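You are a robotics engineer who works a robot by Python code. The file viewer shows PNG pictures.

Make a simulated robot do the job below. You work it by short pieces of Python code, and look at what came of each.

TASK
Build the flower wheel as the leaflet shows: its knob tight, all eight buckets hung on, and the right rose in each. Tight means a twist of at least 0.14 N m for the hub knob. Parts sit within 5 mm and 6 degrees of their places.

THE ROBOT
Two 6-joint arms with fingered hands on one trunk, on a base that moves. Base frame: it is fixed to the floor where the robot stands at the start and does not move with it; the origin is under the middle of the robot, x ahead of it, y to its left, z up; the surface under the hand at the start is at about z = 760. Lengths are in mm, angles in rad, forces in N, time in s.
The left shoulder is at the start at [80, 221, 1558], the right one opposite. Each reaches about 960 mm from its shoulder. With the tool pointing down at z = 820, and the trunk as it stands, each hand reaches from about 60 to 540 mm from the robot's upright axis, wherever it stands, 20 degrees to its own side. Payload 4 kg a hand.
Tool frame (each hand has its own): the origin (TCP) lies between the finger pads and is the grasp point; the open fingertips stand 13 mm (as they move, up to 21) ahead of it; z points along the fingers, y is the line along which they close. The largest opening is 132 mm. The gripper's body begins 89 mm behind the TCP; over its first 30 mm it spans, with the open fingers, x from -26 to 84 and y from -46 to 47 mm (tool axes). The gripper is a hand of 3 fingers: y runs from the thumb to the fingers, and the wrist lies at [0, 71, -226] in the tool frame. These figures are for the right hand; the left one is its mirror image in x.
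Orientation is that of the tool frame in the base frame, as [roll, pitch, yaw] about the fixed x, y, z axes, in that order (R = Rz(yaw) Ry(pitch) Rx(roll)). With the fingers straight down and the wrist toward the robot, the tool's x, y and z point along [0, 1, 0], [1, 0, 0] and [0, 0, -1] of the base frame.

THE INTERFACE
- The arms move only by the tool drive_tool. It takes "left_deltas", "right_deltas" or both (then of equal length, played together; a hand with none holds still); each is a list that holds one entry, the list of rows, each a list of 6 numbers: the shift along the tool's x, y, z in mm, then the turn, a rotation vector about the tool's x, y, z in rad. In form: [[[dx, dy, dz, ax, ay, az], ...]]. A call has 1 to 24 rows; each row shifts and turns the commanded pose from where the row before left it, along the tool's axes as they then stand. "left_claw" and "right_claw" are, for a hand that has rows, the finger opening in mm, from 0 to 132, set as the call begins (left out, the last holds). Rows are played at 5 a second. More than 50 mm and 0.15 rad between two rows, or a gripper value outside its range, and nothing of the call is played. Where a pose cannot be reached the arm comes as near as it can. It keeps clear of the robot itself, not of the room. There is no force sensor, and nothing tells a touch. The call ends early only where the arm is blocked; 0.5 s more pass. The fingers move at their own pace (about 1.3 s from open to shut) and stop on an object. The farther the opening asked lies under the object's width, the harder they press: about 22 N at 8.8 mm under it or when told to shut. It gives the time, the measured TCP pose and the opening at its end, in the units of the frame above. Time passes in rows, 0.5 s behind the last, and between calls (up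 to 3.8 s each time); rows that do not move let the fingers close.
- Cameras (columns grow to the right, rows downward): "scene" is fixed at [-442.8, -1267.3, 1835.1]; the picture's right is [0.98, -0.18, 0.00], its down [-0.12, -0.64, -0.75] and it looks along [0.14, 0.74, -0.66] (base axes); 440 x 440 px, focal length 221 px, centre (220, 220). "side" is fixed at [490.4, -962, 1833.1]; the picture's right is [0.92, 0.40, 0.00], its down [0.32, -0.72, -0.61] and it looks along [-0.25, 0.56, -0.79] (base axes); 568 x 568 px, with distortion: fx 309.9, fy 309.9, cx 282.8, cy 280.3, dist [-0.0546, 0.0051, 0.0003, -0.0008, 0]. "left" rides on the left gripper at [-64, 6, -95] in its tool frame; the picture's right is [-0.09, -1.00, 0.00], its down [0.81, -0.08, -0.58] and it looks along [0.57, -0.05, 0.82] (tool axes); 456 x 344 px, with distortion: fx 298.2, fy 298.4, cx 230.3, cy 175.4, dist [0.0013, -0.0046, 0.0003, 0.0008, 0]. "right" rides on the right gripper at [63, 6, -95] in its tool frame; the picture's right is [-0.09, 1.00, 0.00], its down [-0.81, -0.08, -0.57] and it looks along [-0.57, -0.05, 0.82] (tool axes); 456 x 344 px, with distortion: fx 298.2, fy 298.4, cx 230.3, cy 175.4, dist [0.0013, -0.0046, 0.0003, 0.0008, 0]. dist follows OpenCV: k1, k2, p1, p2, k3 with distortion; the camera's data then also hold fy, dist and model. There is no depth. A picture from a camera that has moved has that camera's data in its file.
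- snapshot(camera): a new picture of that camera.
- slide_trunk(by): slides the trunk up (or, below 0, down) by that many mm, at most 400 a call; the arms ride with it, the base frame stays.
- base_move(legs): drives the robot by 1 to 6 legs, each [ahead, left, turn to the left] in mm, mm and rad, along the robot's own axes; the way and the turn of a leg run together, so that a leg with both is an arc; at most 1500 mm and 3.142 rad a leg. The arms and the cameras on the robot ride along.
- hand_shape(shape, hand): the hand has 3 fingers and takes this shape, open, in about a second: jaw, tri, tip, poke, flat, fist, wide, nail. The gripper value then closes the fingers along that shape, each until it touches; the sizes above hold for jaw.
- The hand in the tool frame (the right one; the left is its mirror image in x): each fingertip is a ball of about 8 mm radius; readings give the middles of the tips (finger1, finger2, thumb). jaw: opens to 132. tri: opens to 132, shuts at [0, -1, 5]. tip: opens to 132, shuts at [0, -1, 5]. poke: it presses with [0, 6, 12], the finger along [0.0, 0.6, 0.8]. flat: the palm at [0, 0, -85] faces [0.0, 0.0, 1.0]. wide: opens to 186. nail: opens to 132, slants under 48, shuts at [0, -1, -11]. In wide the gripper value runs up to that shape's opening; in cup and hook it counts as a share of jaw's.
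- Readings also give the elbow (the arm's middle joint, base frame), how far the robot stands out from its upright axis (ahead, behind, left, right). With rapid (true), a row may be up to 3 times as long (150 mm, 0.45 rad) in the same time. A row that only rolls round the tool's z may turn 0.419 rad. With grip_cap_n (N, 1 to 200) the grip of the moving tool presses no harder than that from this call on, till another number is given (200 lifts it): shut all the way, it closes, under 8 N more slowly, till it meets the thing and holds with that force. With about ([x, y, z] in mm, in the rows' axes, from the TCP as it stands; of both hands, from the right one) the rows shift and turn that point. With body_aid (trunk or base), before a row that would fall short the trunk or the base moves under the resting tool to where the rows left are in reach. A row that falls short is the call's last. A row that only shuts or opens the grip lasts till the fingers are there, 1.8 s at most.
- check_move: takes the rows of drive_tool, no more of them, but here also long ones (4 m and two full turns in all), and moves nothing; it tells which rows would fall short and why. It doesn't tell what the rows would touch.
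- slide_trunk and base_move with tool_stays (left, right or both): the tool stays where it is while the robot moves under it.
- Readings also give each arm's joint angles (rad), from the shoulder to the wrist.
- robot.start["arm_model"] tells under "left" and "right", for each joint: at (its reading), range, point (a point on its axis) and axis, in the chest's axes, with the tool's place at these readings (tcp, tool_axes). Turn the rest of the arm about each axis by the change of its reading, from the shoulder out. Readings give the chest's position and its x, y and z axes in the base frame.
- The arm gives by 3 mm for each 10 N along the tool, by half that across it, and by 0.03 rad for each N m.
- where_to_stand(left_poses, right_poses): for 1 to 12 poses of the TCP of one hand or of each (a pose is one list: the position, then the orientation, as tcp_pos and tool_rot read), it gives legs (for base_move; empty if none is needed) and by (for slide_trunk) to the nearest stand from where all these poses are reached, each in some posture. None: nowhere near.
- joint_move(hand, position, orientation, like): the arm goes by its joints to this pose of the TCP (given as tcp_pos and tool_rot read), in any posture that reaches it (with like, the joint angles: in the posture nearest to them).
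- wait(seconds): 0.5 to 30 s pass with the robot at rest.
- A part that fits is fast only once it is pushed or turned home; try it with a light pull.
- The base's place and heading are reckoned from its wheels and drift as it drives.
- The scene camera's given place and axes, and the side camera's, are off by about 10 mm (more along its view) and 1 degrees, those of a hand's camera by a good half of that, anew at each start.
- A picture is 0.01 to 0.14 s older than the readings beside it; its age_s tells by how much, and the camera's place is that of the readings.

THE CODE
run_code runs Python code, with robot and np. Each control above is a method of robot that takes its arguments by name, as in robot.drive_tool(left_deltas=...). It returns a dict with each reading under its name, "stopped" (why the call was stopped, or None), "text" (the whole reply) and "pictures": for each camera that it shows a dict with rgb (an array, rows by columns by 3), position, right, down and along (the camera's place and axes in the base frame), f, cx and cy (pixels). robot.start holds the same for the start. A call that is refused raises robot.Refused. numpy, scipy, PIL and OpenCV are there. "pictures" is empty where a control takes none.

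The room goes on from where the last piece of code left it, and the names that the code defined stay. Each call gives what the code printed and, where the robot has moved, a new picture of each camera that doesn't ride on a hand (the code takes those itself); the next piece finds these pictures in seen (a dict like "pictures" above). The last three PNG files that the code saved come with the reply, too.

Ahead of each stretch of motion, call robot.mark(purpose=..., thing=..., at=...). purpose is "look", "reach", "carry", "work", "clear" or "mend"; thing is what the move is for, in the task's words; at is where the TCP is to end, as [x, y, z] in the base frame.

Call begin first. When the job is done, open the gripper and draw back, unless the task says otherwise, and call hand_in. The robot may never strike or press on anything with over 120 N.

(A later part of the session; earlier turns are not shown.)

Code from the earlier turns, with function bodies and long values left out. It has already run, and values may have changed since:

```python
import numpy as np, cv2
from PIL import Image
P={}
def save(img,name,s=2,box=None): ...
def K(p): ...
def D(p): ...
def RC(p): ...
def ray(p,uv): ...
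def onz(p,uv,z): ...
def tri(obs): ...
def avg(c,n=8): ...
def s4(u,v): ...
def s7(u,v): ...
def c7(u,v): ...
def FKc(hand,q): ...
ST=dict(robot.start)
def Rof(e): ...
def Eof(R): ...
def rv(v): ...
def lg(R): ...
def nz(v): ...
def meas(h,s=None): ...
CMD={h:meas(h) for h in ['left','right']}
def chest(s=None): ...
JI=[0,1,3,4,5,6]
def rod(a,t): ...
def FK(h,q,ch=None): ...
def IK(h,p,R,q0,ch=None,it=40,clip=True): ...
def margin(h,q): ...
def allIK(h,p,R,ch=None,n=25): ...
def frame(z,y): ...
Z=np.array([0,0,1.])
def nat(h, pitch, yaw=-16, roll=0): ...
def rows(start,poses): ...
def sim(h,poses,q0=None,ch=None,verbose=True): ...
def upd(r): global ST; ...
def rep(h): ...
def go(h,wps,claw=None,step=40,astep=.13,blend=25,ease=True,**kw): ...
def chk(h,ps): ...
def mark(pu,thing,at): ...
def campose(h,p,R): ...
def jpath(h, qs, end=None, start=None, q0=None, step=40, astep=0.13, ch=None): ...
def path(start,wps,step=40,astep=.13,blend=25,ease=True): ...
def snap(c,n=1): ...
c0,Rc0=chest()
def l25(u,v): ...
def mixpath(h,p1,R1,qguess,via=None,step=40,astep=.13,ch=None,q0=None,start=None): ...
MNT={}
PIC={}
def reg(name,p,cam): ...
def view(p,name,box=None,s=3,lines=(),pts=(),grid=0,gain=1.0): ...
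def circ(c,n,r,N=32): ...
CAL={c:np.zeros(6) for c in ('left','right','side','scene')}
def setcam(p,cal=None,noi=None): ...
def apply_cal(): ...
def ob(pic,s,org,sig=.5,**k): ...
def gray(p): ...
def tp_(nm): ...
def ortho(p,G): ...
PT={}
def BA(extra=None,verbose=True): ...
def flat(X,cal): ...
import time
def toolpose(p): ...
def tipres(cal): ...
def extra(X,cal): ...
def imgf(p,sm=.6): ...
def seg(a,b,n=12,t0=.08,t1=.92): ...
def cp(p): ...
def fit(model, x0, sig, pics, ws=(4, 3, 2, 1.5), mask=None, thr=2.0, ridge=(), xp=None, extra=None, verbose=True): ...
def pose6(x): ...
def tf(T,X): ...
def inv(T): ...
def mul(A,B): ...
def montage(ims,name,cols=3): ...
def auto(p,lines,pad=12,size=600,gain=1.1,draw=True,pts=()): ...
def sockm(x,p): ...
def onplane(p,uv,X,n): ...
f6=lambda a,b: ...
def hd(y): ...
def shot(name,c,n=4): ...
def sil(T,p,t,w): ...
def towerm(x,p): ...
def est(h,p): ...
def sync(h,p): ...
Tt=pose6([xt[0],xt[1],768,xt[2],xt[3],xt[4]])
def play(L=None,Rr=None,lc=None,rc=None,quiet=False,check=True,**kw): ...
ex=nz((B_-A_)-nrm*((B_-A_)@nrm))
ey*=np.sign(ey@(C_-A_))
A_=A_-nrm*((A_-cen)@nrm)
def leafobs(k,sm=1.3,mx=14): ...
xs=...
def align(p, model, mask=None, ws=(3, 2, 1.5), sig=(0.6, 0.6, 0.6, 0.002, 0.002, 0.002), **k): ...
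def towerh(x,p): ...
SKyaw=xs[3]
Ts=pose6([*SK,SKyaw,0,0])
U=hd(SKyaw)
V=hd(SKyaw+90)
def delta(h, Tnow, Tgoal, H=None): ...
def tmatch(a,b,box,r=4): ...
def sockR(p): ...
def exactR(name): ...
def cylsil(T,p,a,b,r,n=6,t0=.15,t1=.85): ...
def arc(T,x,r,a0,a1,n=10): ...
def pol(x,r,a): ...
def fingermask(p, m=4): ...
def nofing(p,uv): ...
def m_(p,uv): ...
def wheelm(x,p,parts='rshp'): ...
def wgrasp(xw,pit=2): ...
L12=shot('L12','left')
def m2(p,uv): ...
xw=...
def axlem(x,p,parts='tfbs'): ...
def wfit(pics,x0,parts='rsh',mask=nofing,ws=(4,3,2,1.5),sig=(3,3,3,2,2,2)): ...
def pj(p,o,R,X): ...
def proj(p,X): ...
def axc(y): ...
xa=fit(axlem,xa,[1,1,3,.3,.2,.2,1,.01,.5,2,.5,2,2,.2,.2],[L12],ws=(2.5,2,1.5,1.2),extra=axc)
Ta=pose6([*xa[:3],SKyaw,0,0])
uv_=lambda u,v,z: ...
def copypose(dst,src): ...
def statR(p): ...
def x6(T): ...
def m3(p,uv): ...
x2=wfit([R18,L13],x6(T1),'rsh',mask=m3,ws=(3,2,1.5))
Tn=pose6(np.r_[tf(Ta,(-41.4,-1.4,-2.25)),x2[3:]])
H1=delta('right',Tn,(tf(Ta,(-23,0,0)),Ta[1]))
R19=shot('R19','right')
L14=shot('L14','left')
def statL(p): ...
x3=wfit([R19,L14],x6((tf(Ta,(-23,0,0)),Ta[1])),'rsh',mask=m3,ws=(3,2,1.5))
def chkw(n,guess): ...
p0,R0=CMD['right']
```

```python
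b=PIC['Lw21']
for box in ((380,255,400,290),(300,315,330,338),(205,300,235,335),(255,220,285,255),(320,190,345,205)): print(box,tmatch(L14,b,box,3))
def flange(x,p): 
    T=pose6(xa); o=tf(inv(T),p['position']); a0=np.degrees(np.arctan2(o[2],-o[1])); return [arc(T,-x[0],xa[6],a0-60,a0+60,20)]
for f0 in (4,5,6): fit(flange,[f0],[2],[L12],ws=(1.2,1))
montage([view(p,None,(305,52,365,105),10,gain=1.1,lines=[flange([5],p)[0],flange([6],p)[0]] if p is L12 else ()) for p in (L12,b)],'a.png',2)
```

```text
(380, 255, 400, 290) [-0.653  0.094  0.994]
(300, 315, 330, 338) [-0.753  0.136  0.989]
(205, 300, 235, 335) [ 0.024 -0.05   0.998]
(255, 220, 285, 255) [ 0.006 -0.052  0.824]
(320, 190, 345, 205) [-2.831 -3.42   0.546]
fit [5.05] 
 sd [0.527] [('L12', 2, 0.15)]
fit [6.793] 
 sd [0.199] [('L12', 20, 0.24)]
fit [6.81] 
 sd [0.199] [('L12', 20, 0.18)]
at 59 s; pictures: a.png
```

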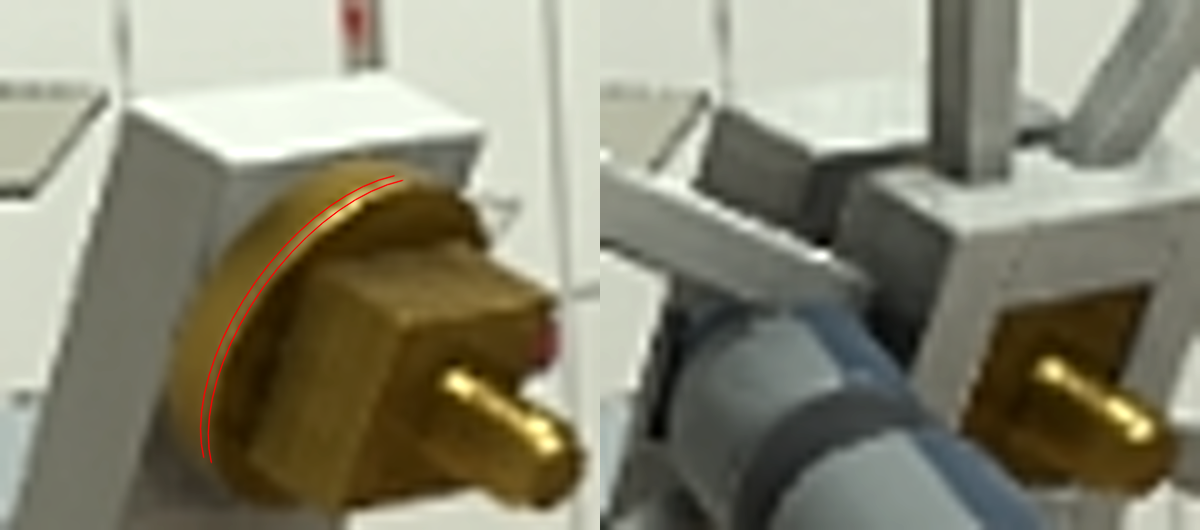

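```python
p0,R0=CMD['right']
go('right',[(p0-U*3.7,R0)],step=2.5,ease=False)
x4=chkw(22,-9.4)
# bucket frame: origin at bottom centre, x toward the sleeve. shape: rim r, height, bottom r, sleeve z, sleeve x0, x1, sleeve r
def conesil(T,p,r0,r1,z0,z1,n=6):
    o=tf(inv(T),p['position']); ro=r0+(r1-r0)*(o[2]-z0)/(z1-z0); d=np.hypot(*o[:2]); a=np.arctan2(o[1],o[0])
    if abs(ro)>=d*.97: return [],a,None
    b=np.arccos(ro/d); return [tf(T,seg((r0*np.cos(a+k*b),r0*np.sin(a+k*b),z0),(r1*np.cos(a+k*b),r1*np.sin(a+k*b),z1),n,.15,.8)) for k in (1,-1)],a,b
def ring(T,r,z,a0=0,a1=2*np.pi,n=28,c=(0,0)):
    t=np.linspace(a0,a1,n); return tf(T,np.c_[c[0]+r*np.cos(t),c[1]+r*np.sin(t),np.full(n,z)])
def sleeve(T,p,sh):
    rr,h,rb,sz,x0,x1,sr=sh[:7]; L=cylsil(T,p,(x0,0,sz),(x1,0,sz),sr,5,.15,.85); o=tf(inv(T),p['position']); a0=np.degrees(np.arctan2(o[2]-sz,-o[1])); T2=(tf(T,(0,0,sz)),T[1])
    for x,front in ((x0,o[0]<x0),(x1,o[0]>x1)):
        a=a0+180*front; L.append(arc(T2,x,sr,a-70,a+70,7))
    return L
def buckm(T,p,sh,bottom=True):
    rr,h,rb=sh[:3]; L=[ring(T,rr,h,.4,2*np.pi-.4)]+sleeve(T,p,sh)
    if bottom:
        o=tf(inv(T),p['position']); a=np.arctan2(o[1],o[0]); L.append(ring(T,rb,0,a-.6,a+.6,8))
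    return L
L4=PIC['L4'];R1=PIC['R1'];S0=PIC['S0']
cen={1:(1041,921),2:(1130,777),3:(1200,660),5:(861,587),6:(1075,480),7:(929,411),8:(921,227)}
BK={}
for i in range(1,9):
    c=onz(L4,(np.array(cen[i])+.5)/3-.5,796) if i in cen else onz(S0,(np.array([281,590])+.5)/6-.5+[245,240],796)
    s=PT['s%d'%i]; d=s[:2]-c[:2]; BK[i]=np.r_[c[:2],np.degrees(np.arctan2(d[1],d[0]))]; print(i,BK[i].round(1),np.linalg.norm(d).round(1),s.round(1))
sh=np.array([25,28,19,56,22,38,6.])
BT=lambda b:pose6([b[0],b[1],767,b[2],0,0])
view(L4,'b.png',(200,50,456,344),4,lines=sum([buckm(BT(BK[i]),L4,sh) for i in BK],[]))
view(L4,'c.png',(205,198,255,248),14,grid=10)
```

```text
["right joints allow a turn about the tool's z of: [0.0, -5.76]"]
right t 59.3 pos [659.4  25.5 991.8] err [ 0.013  0.804 -1.223] rot err [-0.004  0.001  0.001] gap 55.6 q [-0.616  0.099  0.     1.639 -0.826 -0.283  2.402]
R22 cam-tool minus cmd [ 0.3 -0.  -3.1] [-3.4  3.1  0.7]
Lw22 cam-tool minus cmd [ 3.7  0.7 -1.1] [-2.2 -2.6  2.5]
tower top shift [-0.74   0.175  0.927] plate [-0.048  0.117  0.992] table [-0.006  0.108  0.995]
fit [667.168  33.803 990.491 -15.702   0.11    0.24 ] 
 sd [0.133 0.211 0.161 0.078 0.055 0.082] [('Lw22', 235, 0.16)]
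wheel [-8.419 -0.126 -0.36 ]
1 [ 377.8 -265.3  -20.9] 33.2 [ 408.9 -277.2  823.1]
2 [ 358.5 -329.8  -21.7] 32.4 [ 388.6 -341.8  823. ]
3 [ 340.  -393.9  -22.2] 32.0 [ 369.5 -406.   822.9]
4 [ 316.8 -463.9  -12. ] 32.7 [ 348.8 -470.8  822.9]
5 [ 472.3 -361.1  160.5] 34.0 [ 440.2 -349.7  823.2]
6 [ 403.5 -466.  -116. ] 35.5 [ 387.9 -497.9  823.1]
7 [ 476.2 -474.9   43.2] 32.3 [ 499.8 -452.8  823.2]
8 [ 523.9 -622.8 -178.1] 32.8 [ 491.1 -623.9  823.2]
at 59 s; pictures: scene, side, a.png, b.png, c.png
```

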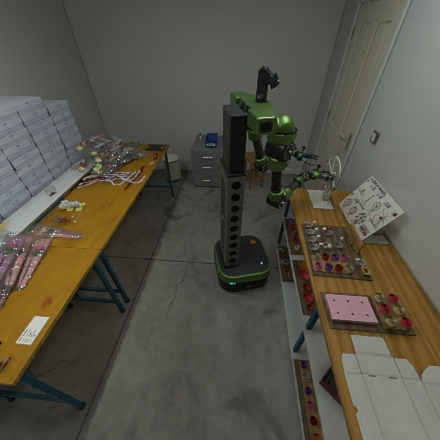

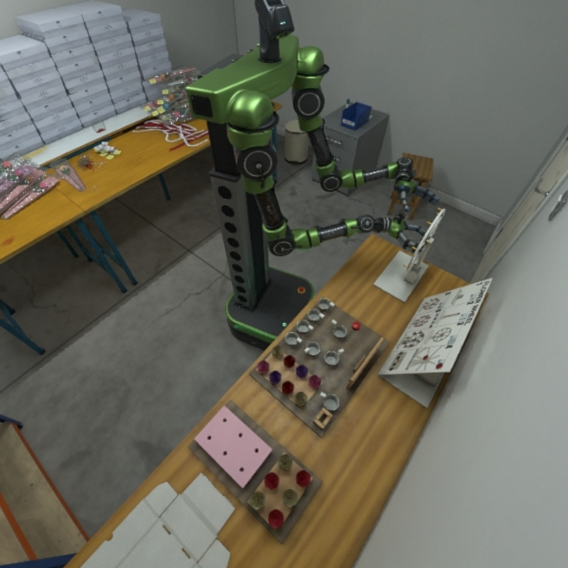

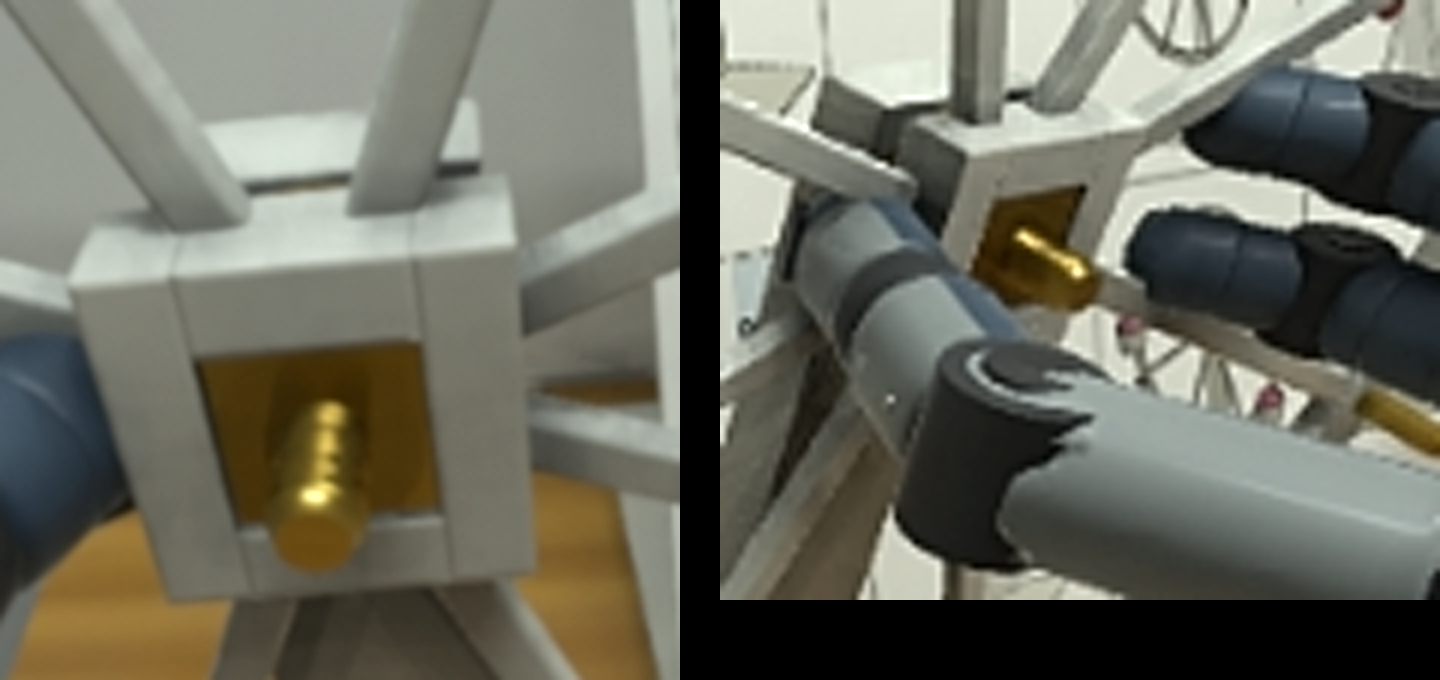

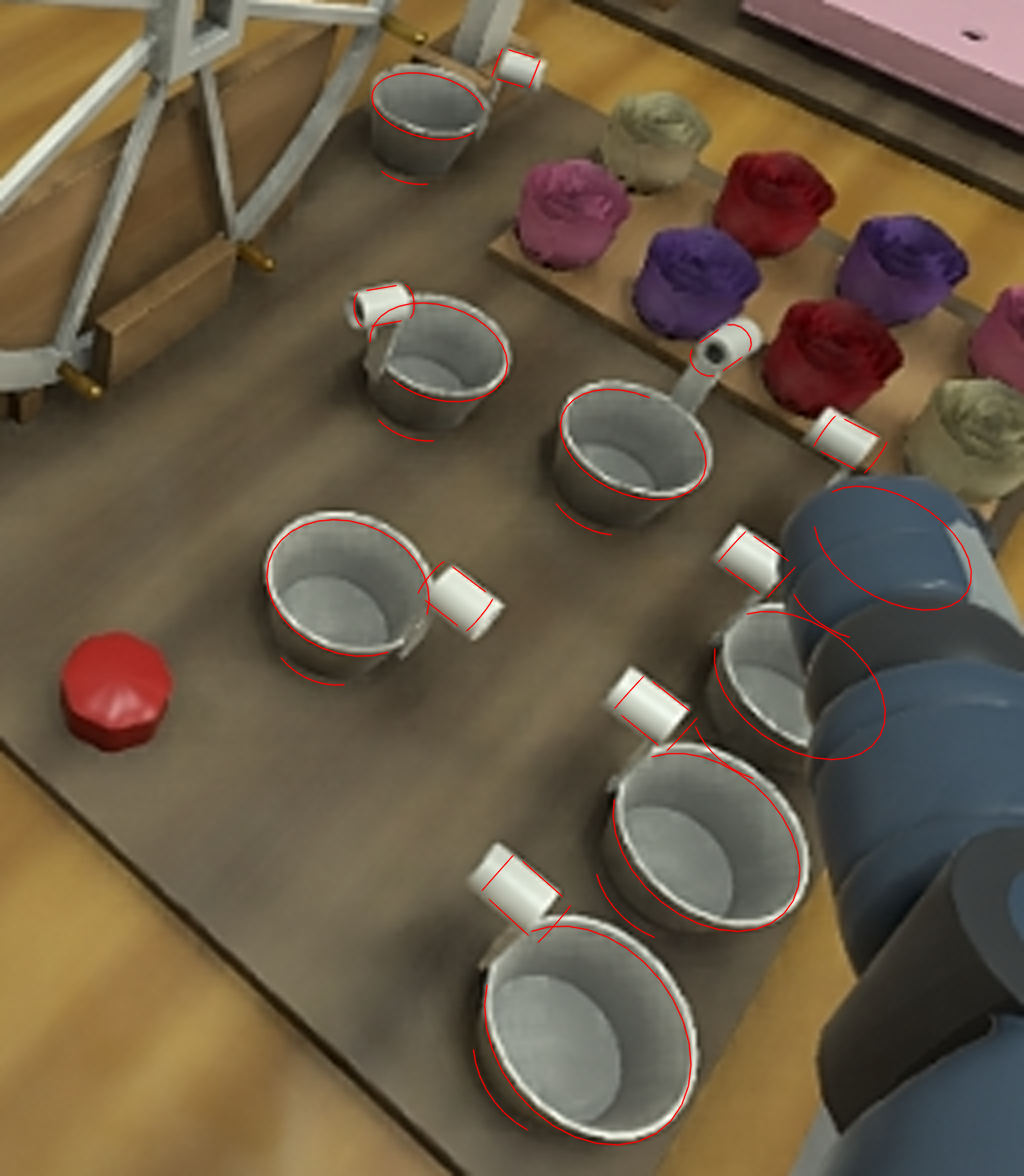

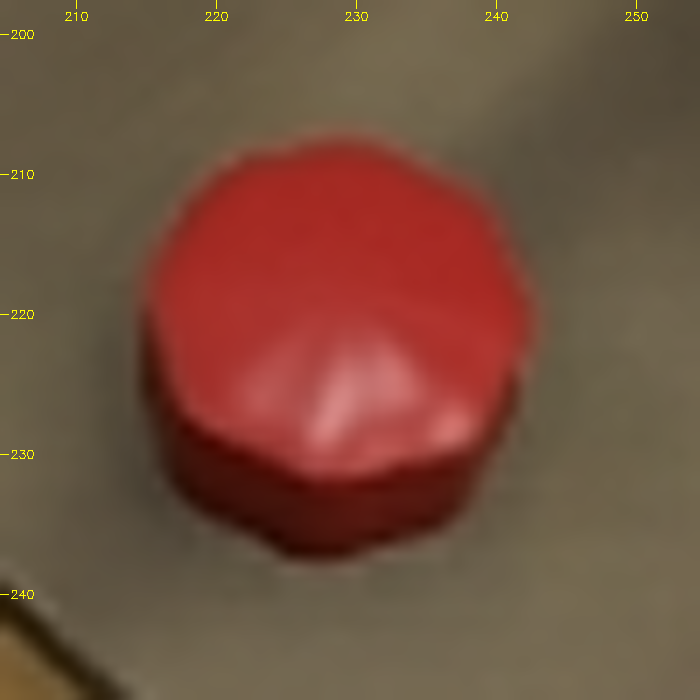

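```python
sh=np.array([25.5,29,18,56,25,40,6.])
vis={'L4':[1,2,5,6,7,8],'R1':[7,8],'R2':[8]}
ids=[1,2,5,6,7,8]
def allb(x,p):
    s=x[:7]; L=[];R_=[]
    for j,i in enumerate(ids):
        if i in vis[p['name']]:
            l=buckm(BT(x[7+3*j:10+3*j]),p,s); R_.append(l[0]); L+=l[1:]
    return R_+[R_[0][:2]]*(6-len(R_))+L
x0=np.r_[sh,np.concatenate([BK[i] for i in ids])]
xb=fit(allb,x0,np.r_[1,2,2,2,2,2,.5,[3,3,6]*6],[L4,R1,PIC['R2']],ws=(3,2,1.5,1.2),mask=nofing,ridge=range(6))
sh=xb[:7]
for j,i in enumerate(ids): BK[i]=xb[7+3*j:10+3*j]
view(L4,'b.png',(200,50,456,344),4,lines=sum([buckm(BT(BK[i]),L4,sh) for i in ids],[]))
def knobm(T,p,r,h):
    o=tf(inv(T),p['position']); a=np.arctan2(o[1],o[0])
    return [ring(T,r,h,a+np.pi-1.5,a+np.pi+1.5,16),ring(T,r,h,a-1.2,a+1.2,16),ring(T,r,0,a-1.2,a+1.2,16)]
xk=fit(lambda x,p:knobm(pose6([x[0],x[1],767,0,0,0]),p,x[2],x[3]),[*PT['knob'][:2],15.5,14],[3,3,2,3],[L4],ws=(3,2,1.5))
Image.fromarray(auto(L4,knobm(pose6([xk[0],xk[1],767,0,0,0]),L4,xk[2],xk[3]))).save('c.png')
print(PT['trayFL'],PT['trayFR'],PT['lipBL'],PT['knob'])
pK=tf(Ta,(-18-9.5-4.5,0,0))
for h,q0 in (('right',ST['right_joint angles']),('left',[0,0,0,1.7,1.4,-.8,.2])):
    print(h); q0,e=IK(h,pK,nat(h,0,SKyaw),q0)
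    for sg in (1,-1):
        q=q0
        for r_ in range(0,380,30):
            for rr in (r_-20,r_-10,r_):
                if rr>=0: q,e=IK(h,pK,nat(h,0,SKyaw,sg*rr),q)
            print('  ',sg*r_,q[JI].round(2),round(e,3),FK(h,q)[2][3].round())
            if e>.01: break
```

```text
fit [  24.919   29.143   17.897   55.46    24.817   41.777    6.413  377.602 -267.239  -17.645  357.471 -332.153  -17.74   472.393 -362.429  159.191
  403.012 -468.219 -116.816  476.625 -477.706   46.375  523.947 -625.307 -183.241] 
 sd [0.054 0.165 0.205 0.219 0.157 0.146 0.086 0.147 0.167 0.537 0.168 0.216 0.699 0.183 0.245 0.677 0.234 0.302 0.567 0.161 0.121 0.363 0.155 0.126
 0.33 ] [('L4', 340, 0.15), ('R1', 117, 0.21), ('R2', 62, 0.21)]
fit [ 522.993 -305.188   15.917   14.84 ] 
 sd [0.227 0.385 0.179 0.791] [('L4', 48, 0.17)]
[ 660.796 -314.905  764.464] [ 529.887 -734.001  766.065] [ 581.079 -421.451  766.701] [ 522.658 -304.849  781.142]
right
   0 [-0.65  0.09  1.63 -1.02 -0.26  2.57] 0.0 [ 135. -176.  980.]
   30 [-0.79  0.21  1.29 -2.34 -0.59  3.  ] 1.324 [ 160. -136.  992.]
   0 [-0.65  0.09  1.63 -1.02 -0.26  2.57] 0.0 [ 135. -176.  980.]
   -30 [-0.66  0.11  1.7  -0.5  -0.64  1.67] 0.0 [ 142. -169.  982.]
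   -60 [-0.7   0.18  1.69 -0.55 -1.04  1.29] 0.0 [ 159. -151.  989.]
   -90 [-0.74  0.26  1.6  -0.72 -1.37  0.98] 0.0 [ 178. -128.  998.]
   -120 [-0.78  0.34  1.46 -0.97 -1.6   0.66] 0.0 [ 194. -105. 1010.]
   -150 [-0.8   0.4   1.3  -1.26 -1.74  0.34] 0.0 [ 205.  -88. 1020.]
   -180 [-0.81  0.43  1.15 -1.57 -1.78 -0.01] 0.0 [ 210.  -80. 1026.]
   -210 [-0.8   0.42  1.06 -1.89 -1.72 -0.37] 0.0 [ 209.  -83. 1024.]
   -240 [-0.78  0.36  1.07 -2.17 -1.55 -0.74] 0.0 [ 199. -100. 1014.]
   -270 [-0.74  0.27  1.18 -2.38 -1.24 -1.1 ] 0.0 [ 180. -125. 1000.]
   -300 [-0.7   0.18  1.33 -2.49 -0.85 -1.45] 0.0 [ 158. -152.  988.]
   -330 [-0.67  0.11  1.5  -2.36 -0.42 -1.99] 0.0 [ 141. -170.  982.]
   -360 [-0.7   0.1   1.64 -1.03 -0.32 -3.  ] 0.731 [ 137. -170.  981.]
left
   0 [-0.15 -0.03  1.76  1.42 -0.83  0.22] 0.0 [106. 219. 974.]
   30 [-0.17 -0.02  1.85  0.9  -0.93  0.22] 0.0 [108. 218. 974.]
   60 [-0.24 -0.01  1.92  0.41 -1.01  0.17] 0.0 [111. 215. 975.]
   90 [-0.34 -0.01  1.94 -0.06 -1.07  0.07] 0.0 [113. 211. 975.]
   120 [-0.43 -0.    1.91 -0.53 -1.07 -0.04] 0.0 [113. 208. 975.]
   150 [-0.5  -0.    1.83 -0.99 -1.03 -0.13] 0.0 [112. 205. 975.]
   180 [-0.53 -0.    1.73 -1.46 -0.96 -0.19] 0.0 [111. 205. 975.]
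   210 [-0.5  -0.01  1.63 -1.95 -0.88 -0.21] 0.0 [109. 207. 975.]
   240 [-0.43 -0.02  1.57 -2.49 -0.81 -0.18] 0.0 [108. 210. 974.]
   270 [-0.34 -0.02  1.54 -2.86 -0.75 -0.1 ] 0.211 [107. 214. 974.]
   0 [-0.15 -0.03  1.76  1.42 -0.83  0.22] 0.0 [106. 219. 974.]
   -30 [-0.17 -0.03  1.66  1.99 -0.76  0.14] 0.0 [105. 219. 974.]
   -60 [-0.24 -0.03  1.58  2.6  -0.73  0.02] 0.0 [105. 217. 974.]
   -90 [-0.34 -0.02  1.53  2.86 -0.76 -0.1 ] 0.366 [107. 214. 974.]
at 59 s; pictures: b.png, c.png
```

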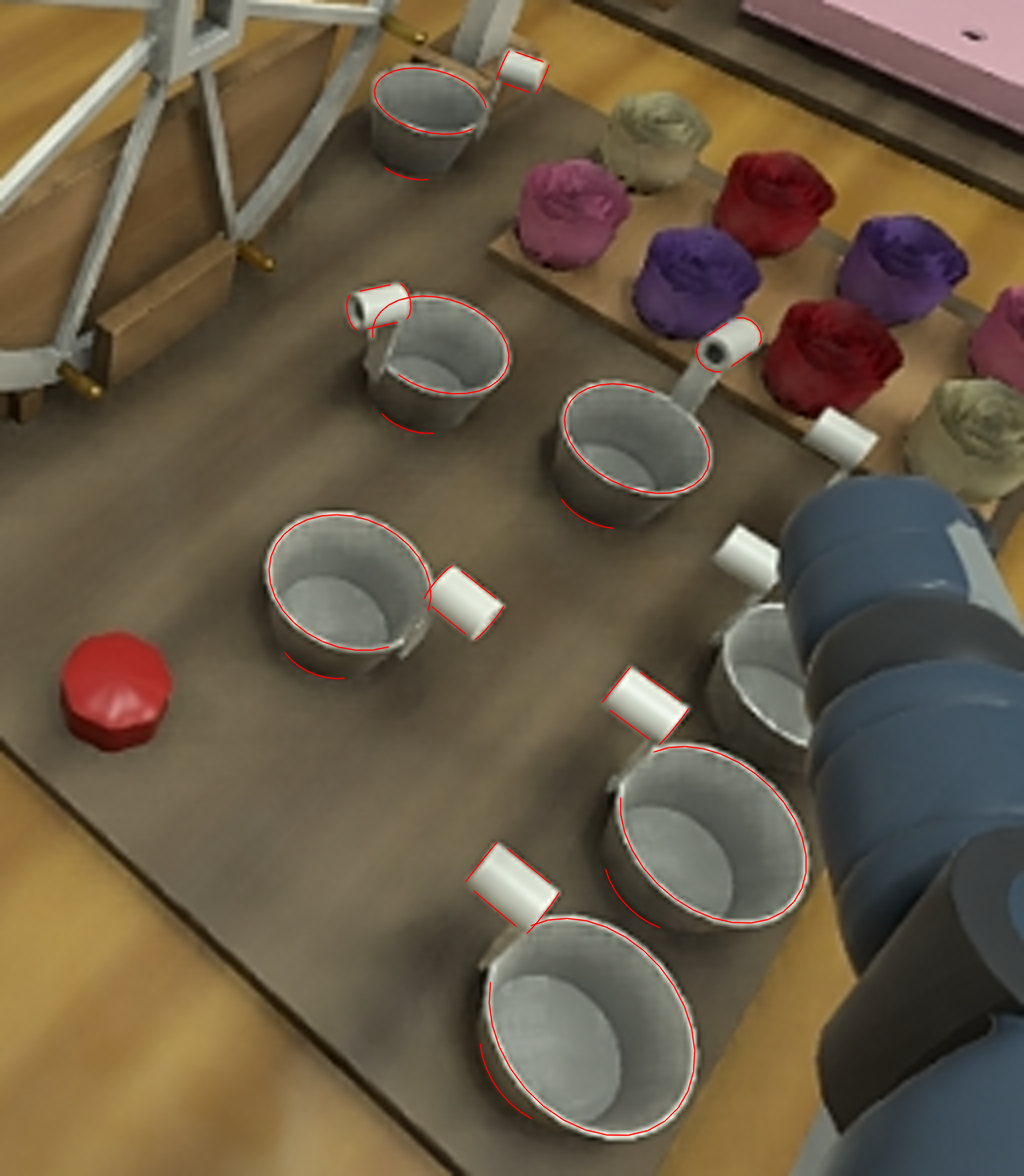

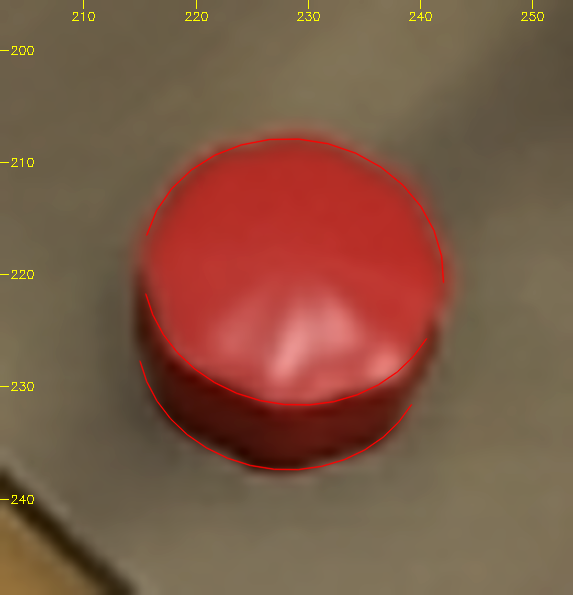

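```python
def toolpt(p,uv,x):
    T=toolpose(p); return tf(inv(T),onplane(p,np.array(uv,float),tf(T,(x,0,0)),T[1][:,0])).round(0)
print('gap26',toolpt(PIC['R3'],l25(912,297),22),toolpt(PIC['R3'],l25(335,500),0),toolpt(PIC['R3'],l25(30,632),12),toolpt(PIC['R3'],l25(1175,450),23))
print('gap70',toolpt(PIC['R2'],l25(1100,293),22),toolpt(PIC['R2'],l25(190,525),0))
print('gap56',toolpt(PIC['R18'],l25(1060,293),22),toolpt(PIC['R18'],l25(240,515),0))
print('gap132',toolpt(PIC['L4'],l25(5,365),-22))
S7=shot('S7','side',12);C7=shot('C7','scene',12)
view(S7,'a.png',(330,140,460,300),7,gain=1.4)
for i in (3,4):
    BK[i]=np.r_[PT['s%d'%i][:2]-hd(-17.6)[:2]*33.3,-17.6]
rs={'pink1':(490,642),'purple1':(398,570),'red1':(311,500),'cream1':(227,432),'cream2':(390,765),'red2':(300,684),'purple2':(211,610),'pink2':(127,541)}
RS={k:onz(S0,s7(*v),800) for k,v in rs.items()}
for k in RS: print(k,RS[k].round(0),round(RS[k]@U),round(RS[k]@V))
print({i:(round(np.r_[BK[i][:2],0]@U),round(np.r_[BK[i][:2],0]@V)) for i in BK})
```

```text
gap26 [ 22.  34. -16.] [  0. -32. -13.] [ 12. -46. -43.] [ 23.  41. -44.]
gap70 [ 22.  51. -18.] [  0. -50. -16.]
gap56 [ 22.  47. -17.] [  0. -44. -15.]
gap132 [-22.  65. -20.]
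pink1 [ 452. -585.  800.] 592 -442
purple1 [ 398. -569.  800.] 536 -441
red1 [ 344. -552.  800.] 480 -440
cream1 [ 291. -536.  800.] 424 -438
cream2 [ 430. -659.  800.] 590 -519
red2 [ 376. -640.  800.] 534 -516
purple2 [ 322. -624.  800.] 478 -515
pink2 [ 269. -609.  800.] 423 -515
{1: (435, -156), 2: (433, -224), 3: (432, -291), 4: (429, -359), 5: (552, -223), 6: (514, -343), 7: (587, -333), 8: (672, -462)}
at 59 s; pictures: a.png
```

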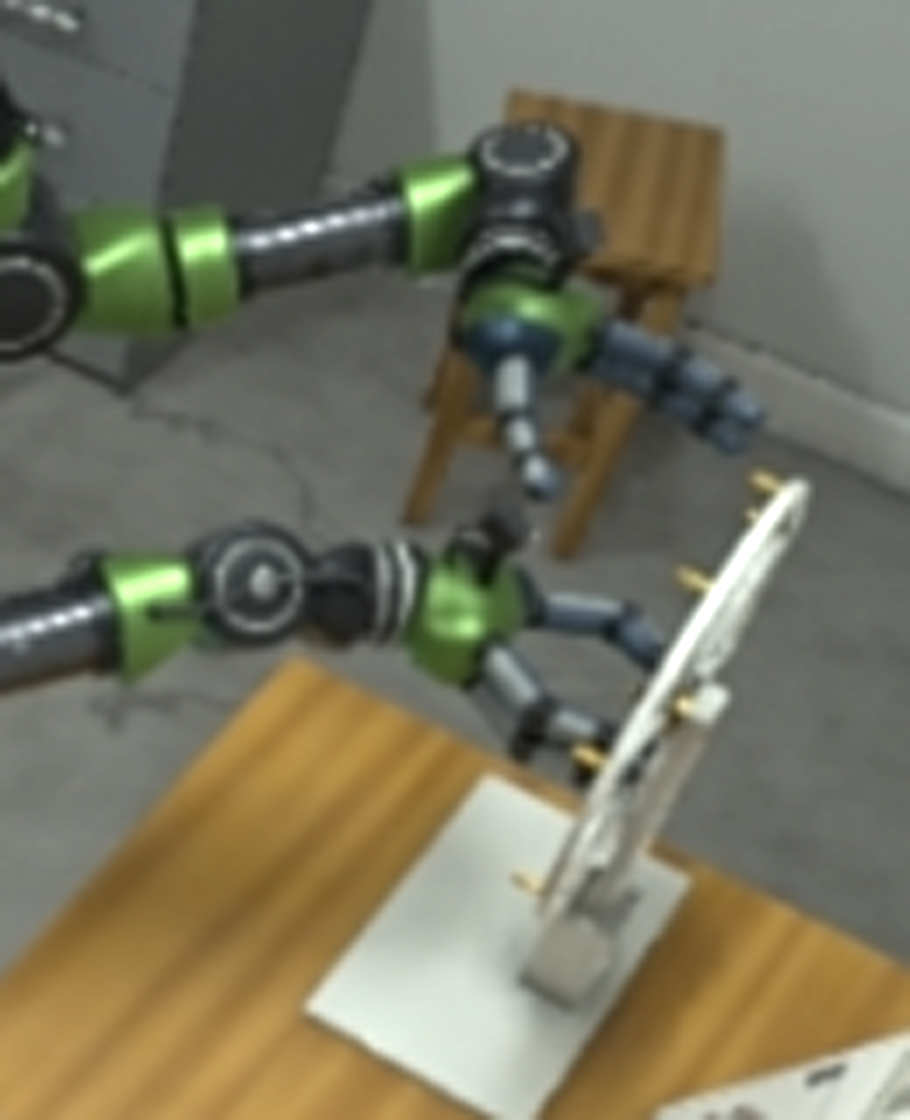

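```python
def handsph(h,g):
    S=[]; a=g/2+8; d=np.interp(g,[0,26,70,132],[15,13,8,-1]); m=np.interp(g,[0,26,56,132],[37,44,51,64])
    for x,s in ((12,1),(-12,1),(0,-1)):
        J=np.array([(x,s*a,4.5),(x,s*(a+d),-17),(x,s*m,-44),(x,s*33,-90)]); rr=[8,10.5,12,13]
        for i in range(3):
            for t in np.linspace(0,1,4)[:-1]: S.append([*(J[i]*(1-t)+J[i+1]*t),rr[i]*(1-t)+rr[i+1]*t if i else (8 if t<.5 else 9.5)])
    for y in (-18,0,18): S.append([0,y,-113,29])
    for t in np.linspace(0,1,4): S.append([0,8+t*63,-150-t*76,40+10*t])
    for y in (-2,14): S+= [[66,y,-103,19],[45,y,-112,16]]
    S=np.array(S,float)
    if h=='left': S[:,0]*=-1
    return S
def sdbox(X,T,lo,hi):
    Y=(X-T[0])@T[1]; c=(np.array(lo)+hi)/2; e=(np.array(hi)-lo)/2; d=np.abs(Y-c)-e
    return np.linalg.norm(np.maximum(d,0),axis=1)+np.minimum(d.max(1),0)
def sdcap(X,a,b,r):
    a=np.array(a,float);ab=np.array(b)-a; t=np.clip((X-a)@ab/(ab@ab+1e-9),0,1); return np.linalg.norm(X-a-t[:,None]*ab,axis=1)-r
def sdcone(X,c,r0,r1,h):
    Y=X-c; r=np.hypot(Y[:,0],Y[:,1]); z=Y[:,2]; zz=np.clip(z,0,h); dr=(r-(r0+(r1-r0)*zz/h))*.97; dz=np.abs(z-zz)
    return np.where((dr<0)&(dz==0),dr,np.hypot(np.maximum(dr,0),dz))
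def sdbucket(X,T): return np.minimum.reduce([sdcone(X,T[0],18,25.5,29.5),sdcap(X,tf(T,(28,0,55.5)),tf(T,(39,0,55.5)),7),sdcap(X,tf(T,(25.5,0,25)),tf(T,(25.5,0,52)),5)])
TW=(tf(Ta,(-9.2,0,-.3)),Ta[1])
PINA=[247.5,292.5,202.5,337.5,157.5,22.5,112.5,67.5]
def pinT(a,out=0):  # bucket pose when hung
    return tf(TW,pol(-3-sh[5]-out,129.9,a))-Z*sh[3],TW[1]
TR=pose6([*xw[:3],xw[3],0,0]); WORLD=dict(tray={i:BT(BK[i]) for i in BK},hung={},roses=dict(RS),knob='tray')
def scene(X,skip=(),W=None):
    W=W or WORLD; o={}
    o['table']=np.where(X@U>370,X[:,2]-767,np.hypot(370-X@U,np.maximum(X[:,2]-767,0)))
    o['rack']=np.minimum(sdbox(X,TR,(3,-103,-140),(16,103,-42)),sdbox(X,TR,(-14,-40,-140),(5,40,-104)))
    o['holder']=sdbox(X,Tt,(-20,-28,0),(20,28,31))
    o['leaflet']=sdbox(X,(A_,np.c_[ex,ey,np.cross(ex,ey)]),(0,0,-3),(420,300,3))
    o['socket']=np.minimum(sdbox(X,Ts,(-20,-27,-70),(20,27,0)),sdbox(X,Ts,(-7,-15,0),(7,15,172)))
    Y=(X-TW[0])@TW[1]; r=np.hypot(Y[:,1],Y[:,2])
    d=[np.hypot(np.maximum(np.abs(Y[:,0])-3,0),np.maximum(np.abs(r-130)-6,0)),sdbox(X,TW,(-9,-17,-17),(9,17,17))]
    for a in PINA: d+=[sdcap(Y,(0,0,0),pol(0,130,a),3.4),sdcap(Y,pol(0,130,a),pol(-17.5,130,a),2.7)]
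    o['wheel']=np.minimum.reduce(d)
    o['knob']=sdcone(X,np.r_[xk[:2],767],16,16,15) if W['knob']=='tray' else sdcap(Y,(-9,0,0),(-12,0,0),18)
    for i,T in W['tray'].items(): o['b%d'%i]=sdbucket(X,T)
    for a,T in W['hung'].items(): o['h%g'%a]=sdbucket(X,T)
    for k,c in W['roses'].items(): o[k]=sdcap(X,c-Z*6,c-Z*2,24)
    for k in skip: o.pop(k,None)
    return o
def clear(h,H,g,skip=(),W=None,q=None,ch=None,extra=None):
    S=handsph(h,g); X=tf(H,S[:,:3]); r=S[:,3]
    if q is not None:
        pts=FK(h,q,ch)[2]; t=np.linspace(0,1,7)[:,None]; X=np.r_[X,pts[3]*(1-t)+pts[5]*t]; r=np.r_[r,[60,52,45,42,42,45,55]]
    if extra is not None: X=np.r_[X,tf(H,extra[:,:3])]; r=np.r_[r,extra[:,3]]
    o={k:(v-r).min() for k,v in scene(X,skip,W).items()}; k=min(o,key=o.get); return o[k],k
def elb(h,q,ch=None): e=FK(h,q,ch)[2][3]; return np.hypot(e[0]+100,e[1])-200
def bgrasp(h,lean,phi,up,zt=18.):
    # tool pose in the bucket frame. up=+1: camera toward the sleeve side, -1: away from it
    R=nat(h,90-lean,phi,0 if up>0 else 180); return np.array([0,0,zt])-R[:,2]*4.5+R[:,1]*1.4*-1,R
def bestIK(h,H,ch,seeds):
    out=[]
    for s in seeds:
        q,e=IK(h,*H,s,ch,it=30)
        if e<1e-3: out.append(q)
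    return max(out,key=lambda q:margin(h,q)) if out else None
SEEDS=[[0,.1,0,1.4,a,-1.2,b] for a in (-.8,.8) for b in (-2,0,2)]
c0=np.array([2,-1,1350.5])
W0=dict(WORLD); W0['knob']='on'
t=time.time(); RES=[]
for i in (5,8,6,7):
  for h in ('left','right'):
    for up in (1,-1):
      for lean in ((35,45) if up>0 else (0,10,20)):
        for phi in (-35,-18,0,18,35):
            Gb=bgrasp(h,lean,phi,up); Hp_=mul(BT(BK[i]),Gb); c1=clear(h,Hp_,58,('b%d'%i,'table'),W0)
            if c1[0]<1: continue
            for cz in (1350,1450,1570):
                ch=(np.r_[c0[:2],cz],Rc0); q1=bestIK(h,Hp_,ch,SEEDS[::1])
                if q1 is None or margin(h,q1)<.1 or elb(h,q1,ch)<0: continue
                ok=[]
                for a in (247.5,292.5,337.5,202.5):
                    H2=mul(pinT(a),Gb); q2=bestIK(h,H2,ch,[q1]+SEEDS[::2])
                    if q2 is None or margin(h,q2)<.1: continue
                    c2=clear(h,H2,60,(),W0)
                    if c2[0]>3: ok.append((a,round(min(margin(h,q1),margin(h,q2)),2),round(c2[0]),round(float(np.abs(q2-q1).max()),1)))
                if ok: RES.append((i,h,up,lean,phi,cz,round(c1[0]),c1[1],[tuple(float(v) for v in o) for o in ok]))
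print(time.time()-t)
for r_ in RES:
    if r_[0] in (5,8): print(r_)
```

```text
98.08782482147217
(5, 'right', 1, 35, 18, 1450, 15, 'b7', [(247.5, 0.4, 13.0, 3.2), (292.5, 0.4, 26.0, 3.1), (337.5, 0.4, 14.0, 3.1), (202.5, 0.4, 14.0, 3.4)])
(5, 'right', 1, 35, 35, 1350, 25, 'b7', [(247.5, 0.23, 5.0, 3.6), (292.5, 0.23, 18.0, 3.5), (337.5, 0.23, 10.0, 3.5), (202.5, 0.23, 5.0, 3.7)])
(5, 'right', 1, 35, 35, 1450, 25, 'b7', [(247.5, 0.47, 5.0, 3.0), (292.5, 0.47, 18.0, 3.0), (337.5, 0.47, 10.0, 3.0), (202.5, 0.47, 5.0, 3.2)])
(5, 'right', 1, 45, 35, 1350, 18, 'rack', [(247.5, 0.19, 6.0, 3.4), (292.5, 0.19, 23.0, 3.3), (337.5, 0.19, 24.0, 3.4), (202.5, 0.19, 6.0, 3.6)])
(5, 'right', -1, 10, 0, 1450, 26, 'b7', [(292.5, 0.29, 9.0, 2.2)])
(5, 'right', -1, 10, 18, 1450, 20, 'b7', [(292.5, 0.18, 19.0, 2.2), (337.5, 0.18, 14.0, 2.5)])
(5, 'right', -1, 20, -18, 1450, 23, 'rack', [(292.5, 0.28, 11.0, 2.0)])
(5, 'right', -1, 20, 0, 1450, 18, 'rack', [(292.5, 0.27, 22.0, 2.1)])
(5, 'right', -1, 20, 18, 1450, 17, 'b7', [(292.5, 0.16, 33.0, 2.2), (337.5, 0.16, 35.0, 2.5)])
at 59 s; pictures: none, as the robot has not moved
```

```python
for r_ in RES:
    if r_[0] in (6,7) and r_[2]>0: print(r_[:8],[(o[0],o[1],o[2]) for o in r_[8]])
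print(tf(inv(Tt),np.r_[BK[8][:2],768]), [tf(inv(Tt),onz(PIC['R2'],l25(*q),798)).round(1) for q in ((533,587),(722,574),(537,492),(704,478))])
T8=BT(BK[8]); Tt=pose6([513.7,-680.3,768,-17.2,0,0])
def strapclear(h,Gb,g):
    S=handsph(h,g); X=tf(Gb,S[:,:3]); return (np.minimum(sdbox(X,(np.zeros(3),np.eye(3)),(24,-5,22),(27,5,52)),sdcap(X,(28,0,55.5),(39,0,55.5),7))-S[:,3]).min()
for h in ('right','left'):
 for up in (1,-1):
  for lean in (0,15,25,35):
    for phi in (35,40,45,50,55,60,65):
        Gb=bgrasp(h,lean,phi,up,zt=20); Hp_=mul(T8,Gb); c1=clear(h,Hp_,52,('b8','table'),W0); c2=strapclear(h,Gb,44)
        if min(c1[0],c2)>0:
            cp_=[round(clear(h,mul(pinT(a),Gb),54,(),W0)[0]) for a in PINA]
            ik=[]
            for cz in (1350,1450,1520):
                ch=(np.r_[c0[:2],cz],Rc0); q1=bestIK(h,Hp_,ch,SEEDS) if h=='right' else None
                ik.append(None if q1 is None else round(margin(h,q1),2))
            if h=='right': print(h,up,lean,phi,round(c1[0],1),c1[1],round(c2,1),cp_,ik)
```

```text
(6, 'right', 1, 35, -35, 1350, 2, 'b3') [(337.5, 0.27, 11.0)]
(6, 'right', 1, 35, -35, 1450, 2, 'b3') [(247.5, 0.22, 27.0), (337.5, 0.15, 11.0), (202.5, 0.26, 12.0)]
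(6, 'right', 1, 45, -35, 1350, 5, 'b3') [(337.5, 0.23, 11.0)]
(7, 'right', 1, 35, -35, 1450, 18, 'pink1') [(247.5, 0.22, 27.0), (337.5, 0.15, 11.0), (202.5, 0.24, 12.0)]
(7, 'right', 1, 35, -18, 1450, 11, 'b6') [(247.5, 0.11, 29.0), (292.5, 0.12, 21.0), (337.5, 0.12, 14.0)]
(7, 'right', 1, 45, -18, 1450, 6, 'b6') [(292.5, 0.15, 21.0), (337.5, 0.15, 22.0)]
[-5.333 56.526  0.276] [array([-20.6,  26.3,  30. ]), array([-21.8, -26.7,  29.7]), array([15.4, 25.2, 30.2]), array([ 14.8, -27.6,  29.9])]
right -1 0 65 2.1 holder 0.6 [-11, -12, -11, -10, -12, -4, -12, -11] [None, None, None]
at 59 s; pictures: none, as the robot has not moved
```

```python
_scene=scene
def scene(X,skip=(),W=None):
    o=_scene(X,skip,W)
    if 'holder' in o: o['holder']=sdbox(X,Tt,(-21.5,-27.5,0),(15.7,26.3,30.5))
    return o
def armsph(h,H,g,q=None,ch=None):
    S=handsph(h,g); X=tf(H,S[:,:3]); r=S[:,3]
    if q is not None:
        pts=FK(h,q,ch)[2]; t=np.linspace(0,1,7)[:,None]; X=np.r_[X,pts[3]*(1-t)+pts[5]*t]; r=np.r_[r,[60,52,45,42,42,45,55]]
    return X,r
def between(a,b): return (np.linalg.norm(a[0][:,None]-b[0][None],axis=2)-a[1][:,None]-b[1][None]).min()
work=[armsph('right',(pK-U*10,nat('right',0,SKyaw,r_)),50) for r_ in range(0,360,30)]
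for a in (157.5,202.5,112.5,247.5):
    for out in (0,50): work.append(armsph('right',mul(pinT(a,out),bgrasp('right',38,0,1)),60)); work.append(armsph('right',(tf(pinT(a,out),(0,0,70)),nat('right',30,SKyaw)),60))
WK=(np.vstack([w[0] for w in work]),np.concatenate([w[1] for w in work]))
tg=np.array([tf(TW,pol(x,130,a)) for a in PINA for x in (-3,-45)]+[tf(TW,(-40,0,0))])
def camT(h):
    o,Rt=MNT[h]; return o+Rt@CAL[h][:3],Rt@rv(CAL[h][3:])
def campose(h,p,R):
    o,Rw=mul((p,R),camT(h)); d=dict(P[h]); d.update(position=o,right=Rw[:,0],down=Rw[:,1],along=Rw[:,2],cam=h); return d
cands=[]; ctr=tf(TW,(-20,45,0)); iC=inv(camT('left'))
for bear in (-55,-62,-70,-78,-86):
  for el in (0,12,24,36):
    for dist in (290,330,370,410):
      for rl in range(-180,180,30):
        d=hd(bear)*np.cos(np.radians(el))-Z*np.sin(np.radians(el)); Rc=frame(d,-Z)@rv([0,0,np.radians(rl)]); H=mul((ctr-d*dist,Rc),iC)
        uv=pj(P['left'],ctr-d*dist,Rc,tg)
        if uv[:,0].min()<15 or uv[:,0].max()>441 or uv[:,1].min()<12 or uv[:,1].max()>332 or ((uv[:,1]>105)&(uv[:,0]<78)).any() or ((uv[:,1]>160)&(uv[:,0]>388)).any(): continue
        b=between(armsph('left',H,132),WK)
        if b<15 or clear('left',H,132)[0]<25: continue
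        ms=[]
        for cz in (1350,1450):
            q,e=IK('left',*H,ST['left_joint angles'],(np.r_[c0[:2],cz],Rc0),it=30); ms.append(margin('left',q) if e<1e-3 else -1)
        if min(ms)>.03: cands.append((dist,bear,el,rl,round(b),np.round(ms,2),H[0].round(),round(np.linalg.norm(lg(H[1].T@CMD['left'][1])),2),H))
for c in sorted(cands,key=lambda c:(c[0],c[7]))[:40]: print(c[:8])
```

```text
(290, -86, 24, -120, 20, array([0.73, 0.82]), array([ 646.,  243., 1064.]), np.float64(1.7))
(330, -86, 36, -90, 26, array([0.51, 0.48]), array([ 644.,  257., 1119.]), np.float64(1.15))
(330, -86, 24, -90, 46, array([0.52, 0.43]), array([ 643.,  280., 1079.]), np.float64(1.24))
(330, -78, 24, -90, 32, array([0.65, 0.57]), array([ 615.,  276., 1079.]), np.float64(1.27))
(330, -70, 24, -90, 16, array([0.58, 0.72]), array([ 589.,  268., 1079.]), np.float64(1.31))
(330, -86, 12, -90, 39, array([0.48, 0.33]), array([ 642.,  294., 1036.]), np.float64(1.35))
(330, -78, 12, -90, 32, array([0.62, 0.47]), array([ 612.,  289., 1036.]), np.float64(1.37))
(330, -70, 12, -90, 19, array([0.76, 0.61]), array([ 584.,  281., 1036.]), np.float64(1.4))
(330, -78, 0, -90, 39, array([0.53, 0.3 ]), array([611., 294., 991.]), np.float64(1.49))
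(330, -70, 0, -90, 24, array([0.56, 0.44]), array([582., 286., 991.]), np.float64(1.5))
(330, -62, 0, -90, 20, array([0.52, 0.46]), array([555., 273., 991.]), np.float64(1.53))
(330, -86, 36, -120, 35, array([0.61, 0.73]), array([ 645.,  256., 1120.]), np.float64(1.62))
(330, -78, 36, -120, 23, array([0.44, 0.58]), array([ 621.,  253., 1120.]), np.float64(1.69))
(330, -86, 24, -120, 46, array([0.73, 0.75]), array([ 643.,  279., 1081.]), np.float64(1.7))
(330, -78, 24, -120, 39, array([0.57, 0.75]), array([ 616.,  275., 1081.]), np.float64(1.75))
(330, -86, 12, -120, 45, array([0.76, 0.72]), array([ 642.,  294., 1038.]), np.float64(1.8))
(330, -70, 24, -120, 24, array([0.4 , 0.59]), array([ 590.,  267., 1081.]), np.float64(1.81))
(330, -78, 12, -120, 34, array([0.74, 0.86]), array([ 613.,  289., 1038.]), np.float64(1.83))
(330, -70, 12, -120, 27, array([0.56, 0.81]), array([ 585.,  281., 1038.]), np.float64(1.87))
(330, -86, 0, -120, 37, array([0.75, 0.63]), array([642., 299., 993.]), np.float64(1.9))
(330, -62, 12, -120, 15, array([0.41, 0.67]), array([ 558.,  269., 1038.]), np.float64(1.92))
(330, -78, 0, -120, 30, array([0.89, 0.77]), array([612., 294., 993.]), np.float64(1.92))
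(330, -70, 0, -120, 34, array([0.77, 0.8 ]), array([583., 286., 993.]), np.float64(1.95))
(330, -62, 0, -120, 32, array([0.62, 0.72]), array([556., 273., 993.]), np.float64(1.99))
(330, -55, 0, -120, 25, array([0.51, 0.58]), array([533., 259., 993.]), np.float64(2.02))
(330, -86, 24, -150, 31, array([0.16, 0.39]), array([ 645.,  279., 1081.]), np.float64(2.19))
(330, -78, 24, -150, 29, array([0.04, 0.27]), array([ 618.,  275., 1081.]), np.float64(2.25))
(330, -86, 12, -150, 40, array([0.26, 0.53]), array([ 644.,  294., 1038.]), np.float64(2.26))
(330, -78, 12, -150, 27, array([0.15, 0.43]), array([ 615.,  289., 1038.]), np.float64(2.31))
(330, -86, 0, -150, 36, array([0.4 , 0.71]), array([643., 299., 993.]), np.float64(2.35))
(330, -78, 0, -150, 31, array([0.31, 0.63]), array([613., 295., 993.]), np.float64(2.38))
(330, -70, 0, -150, 24, array([0.23, 0.58]), array([584., 286., 993.]), np.float64(2.42))
(330, -70, 0, 120, 24, array([0.12, 0.34]), array([588., 287., 991.]), np.float64(2.42))
(330, -62, 0, -150, 21, array([0.15, 0.55]), array([557., 274., 993.]), np.float64(2.46))
(330, -78, 0, 120, 30, array([0.16, 0.24]), array([617., 295., 991.]), np.float64(2.48))
(330, -86, 12, 120, 31, array([0.11, 0.24]), array([ 647.,  294., 1036.]), np.float64(2.57))
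(330, -78, 0, 150, 34, array([0.3, 0.1]), array([616., 295., 993.]), np.float64(2.95))
(330, -86, 12, 150, 20, array([0.23, 0.09]), array([ 647.,  294., 1038.]), np.float64(3.05))
(370, -78, 36, -60, 31, array([0.26, 0.17]), array([ 613.,  286., 1141.]), np.float64(0.73))
(370, -86, 36, -60, 43, array([0.13, 0.04]), array([ 642.,  290., 1141.]), np.float64(0.73))
at 59 s; pictures: none, as the robot has not moved
```

```python
def obspose(bear,el,dist,rl,ctr=ctr):
    d=hd(bear)*np.cos(np.radians(el))-Z*np.sin(np.radians(el)); return mul((ctr-d*dist,frame(d,-Z)@rv([0,0,np.radians(rl)])),iC)
HO=obspose(-78,17,330,-92)
def audit(h,ps,g,skip=(),other=None,q0=None,extra=None,W=None,show=False,ch=None):
    Q,E=sim(h,ps,q0,ch,verbose=False); oh='left' if h=='right' else 'right'; out=[]
    for i,(H,q) in enumerate(zip(ps,Q)):
        Ho=CMD[oh] if other is None else other[min(i,len(other)-1)]
        c=clear(h,H,g,skip,W,q,ch,extra); b=between(armsph(h,H,g,q,ch),armsph(oh,Ho,ST[oh+'_finger_gap'])); out.append((c[0],c[1],b,elb(h,q,ch)))
        if show: print(i,H[0].round(),q[JI].round(2),round(c[0]),c[1],round(b),round(out[-1][3]))
    i=int(np.argmin([o[0] for o in out])); qs=np.r_[[ST[h+'_joint angles'] if q0 is None else q0],Q]
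    print(h,'n',len(ps),'ikerr %.3f'%E.max(),'margin %.2f'%min(margin(h,q) for q in Q),'step %.2f'%np.abs(np.diff(qs,axis=0)).max(),'clear %.0f %s @%d'%(out[i][0],out[i][1],i),'hands %.0f'%min(o[2] for o in out),'elbow %.0f'%min(o[3] for o in out),'q',Q[-1][JI].round(2))
    return Q
def qof(h,H,seed,ch=None):
    q,e=IK(h,*H,seed,ch); assert e<2e-3,('ik',e,q); return q
def dense(h,qs,ch=None,n=80):
    from scipy.interpolate import PchipInterpolator as PI
    Qs=np.array(qs); d=np.r_[0,np.cumsum(np.linalg.norm(np.diff(Qs,axis=0)*[2,2,0,2,1,1,1],axis=1)+1e-6)]; f=PI(d,Qs)
    return [FK(h,f(s),ch)[:2] for s in np.linspace(0,d[-1],n)[1:]]
psL=path(CMD['left'],[(CMD['left'][0]+V*45-U*15,CMD['left'][1]@rv(lg(CMD['left'][1].T@HO[1])*.3)),HO],astep=.1); audit('left',psL,132)
KP=np.r_[xk[:2],767.]
CMD['right']=(CMD['right'][0]+[0,0,-2.3],CMD['right'][1]); p0,R0=CMD['right']
for yw in (-15,10,30):
    Rk=nat('right',90,yw,180); Hk=(KP+Z*(9.8+4.5)-Rk[:,1]*1.6,Rk); Hk1=(Hk[0]+Z*55,Rk)
    print(yw,[q[JI].round(2) for q in allIK('right',*Hk,n=14)],clear('right',Hk,46,('table','knob')))
```

```text
left n 15 ikerr 0.000 margin 0.09 step 0.09 clear 104 wheel @0 hands 58 elbow 178 q [ 0.56  0.15  1.71  1.94 -1.34  1.54]
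-15 [array([0.04, 0.22, 1.5 , 2.44, 1.83, 1.64]), array([ 0.04,  0.22,  1.5 , -0.7 , -1.83, -1.5 ])] (np.float64(5.881416273135141), 'b5')
10 [array([0.04, 0.14, 1.61, 2.47, 1.57, 1.29]), array([ 0.04,  0.14,  1.61, -0.68, -1.57, -1.85])] (np.float64(22.937984170667754), 'b5')
30 [array([0.07, 0.08, 1.68, 2.57, 1.36, 0.99]), array([ 0.07,  0.08,  1.68, -0.58, -1.36, -2.15])] (np.float64(37.456910832415865), 'b5')
at 59 s; pictures: none, as the robot has not moved
```

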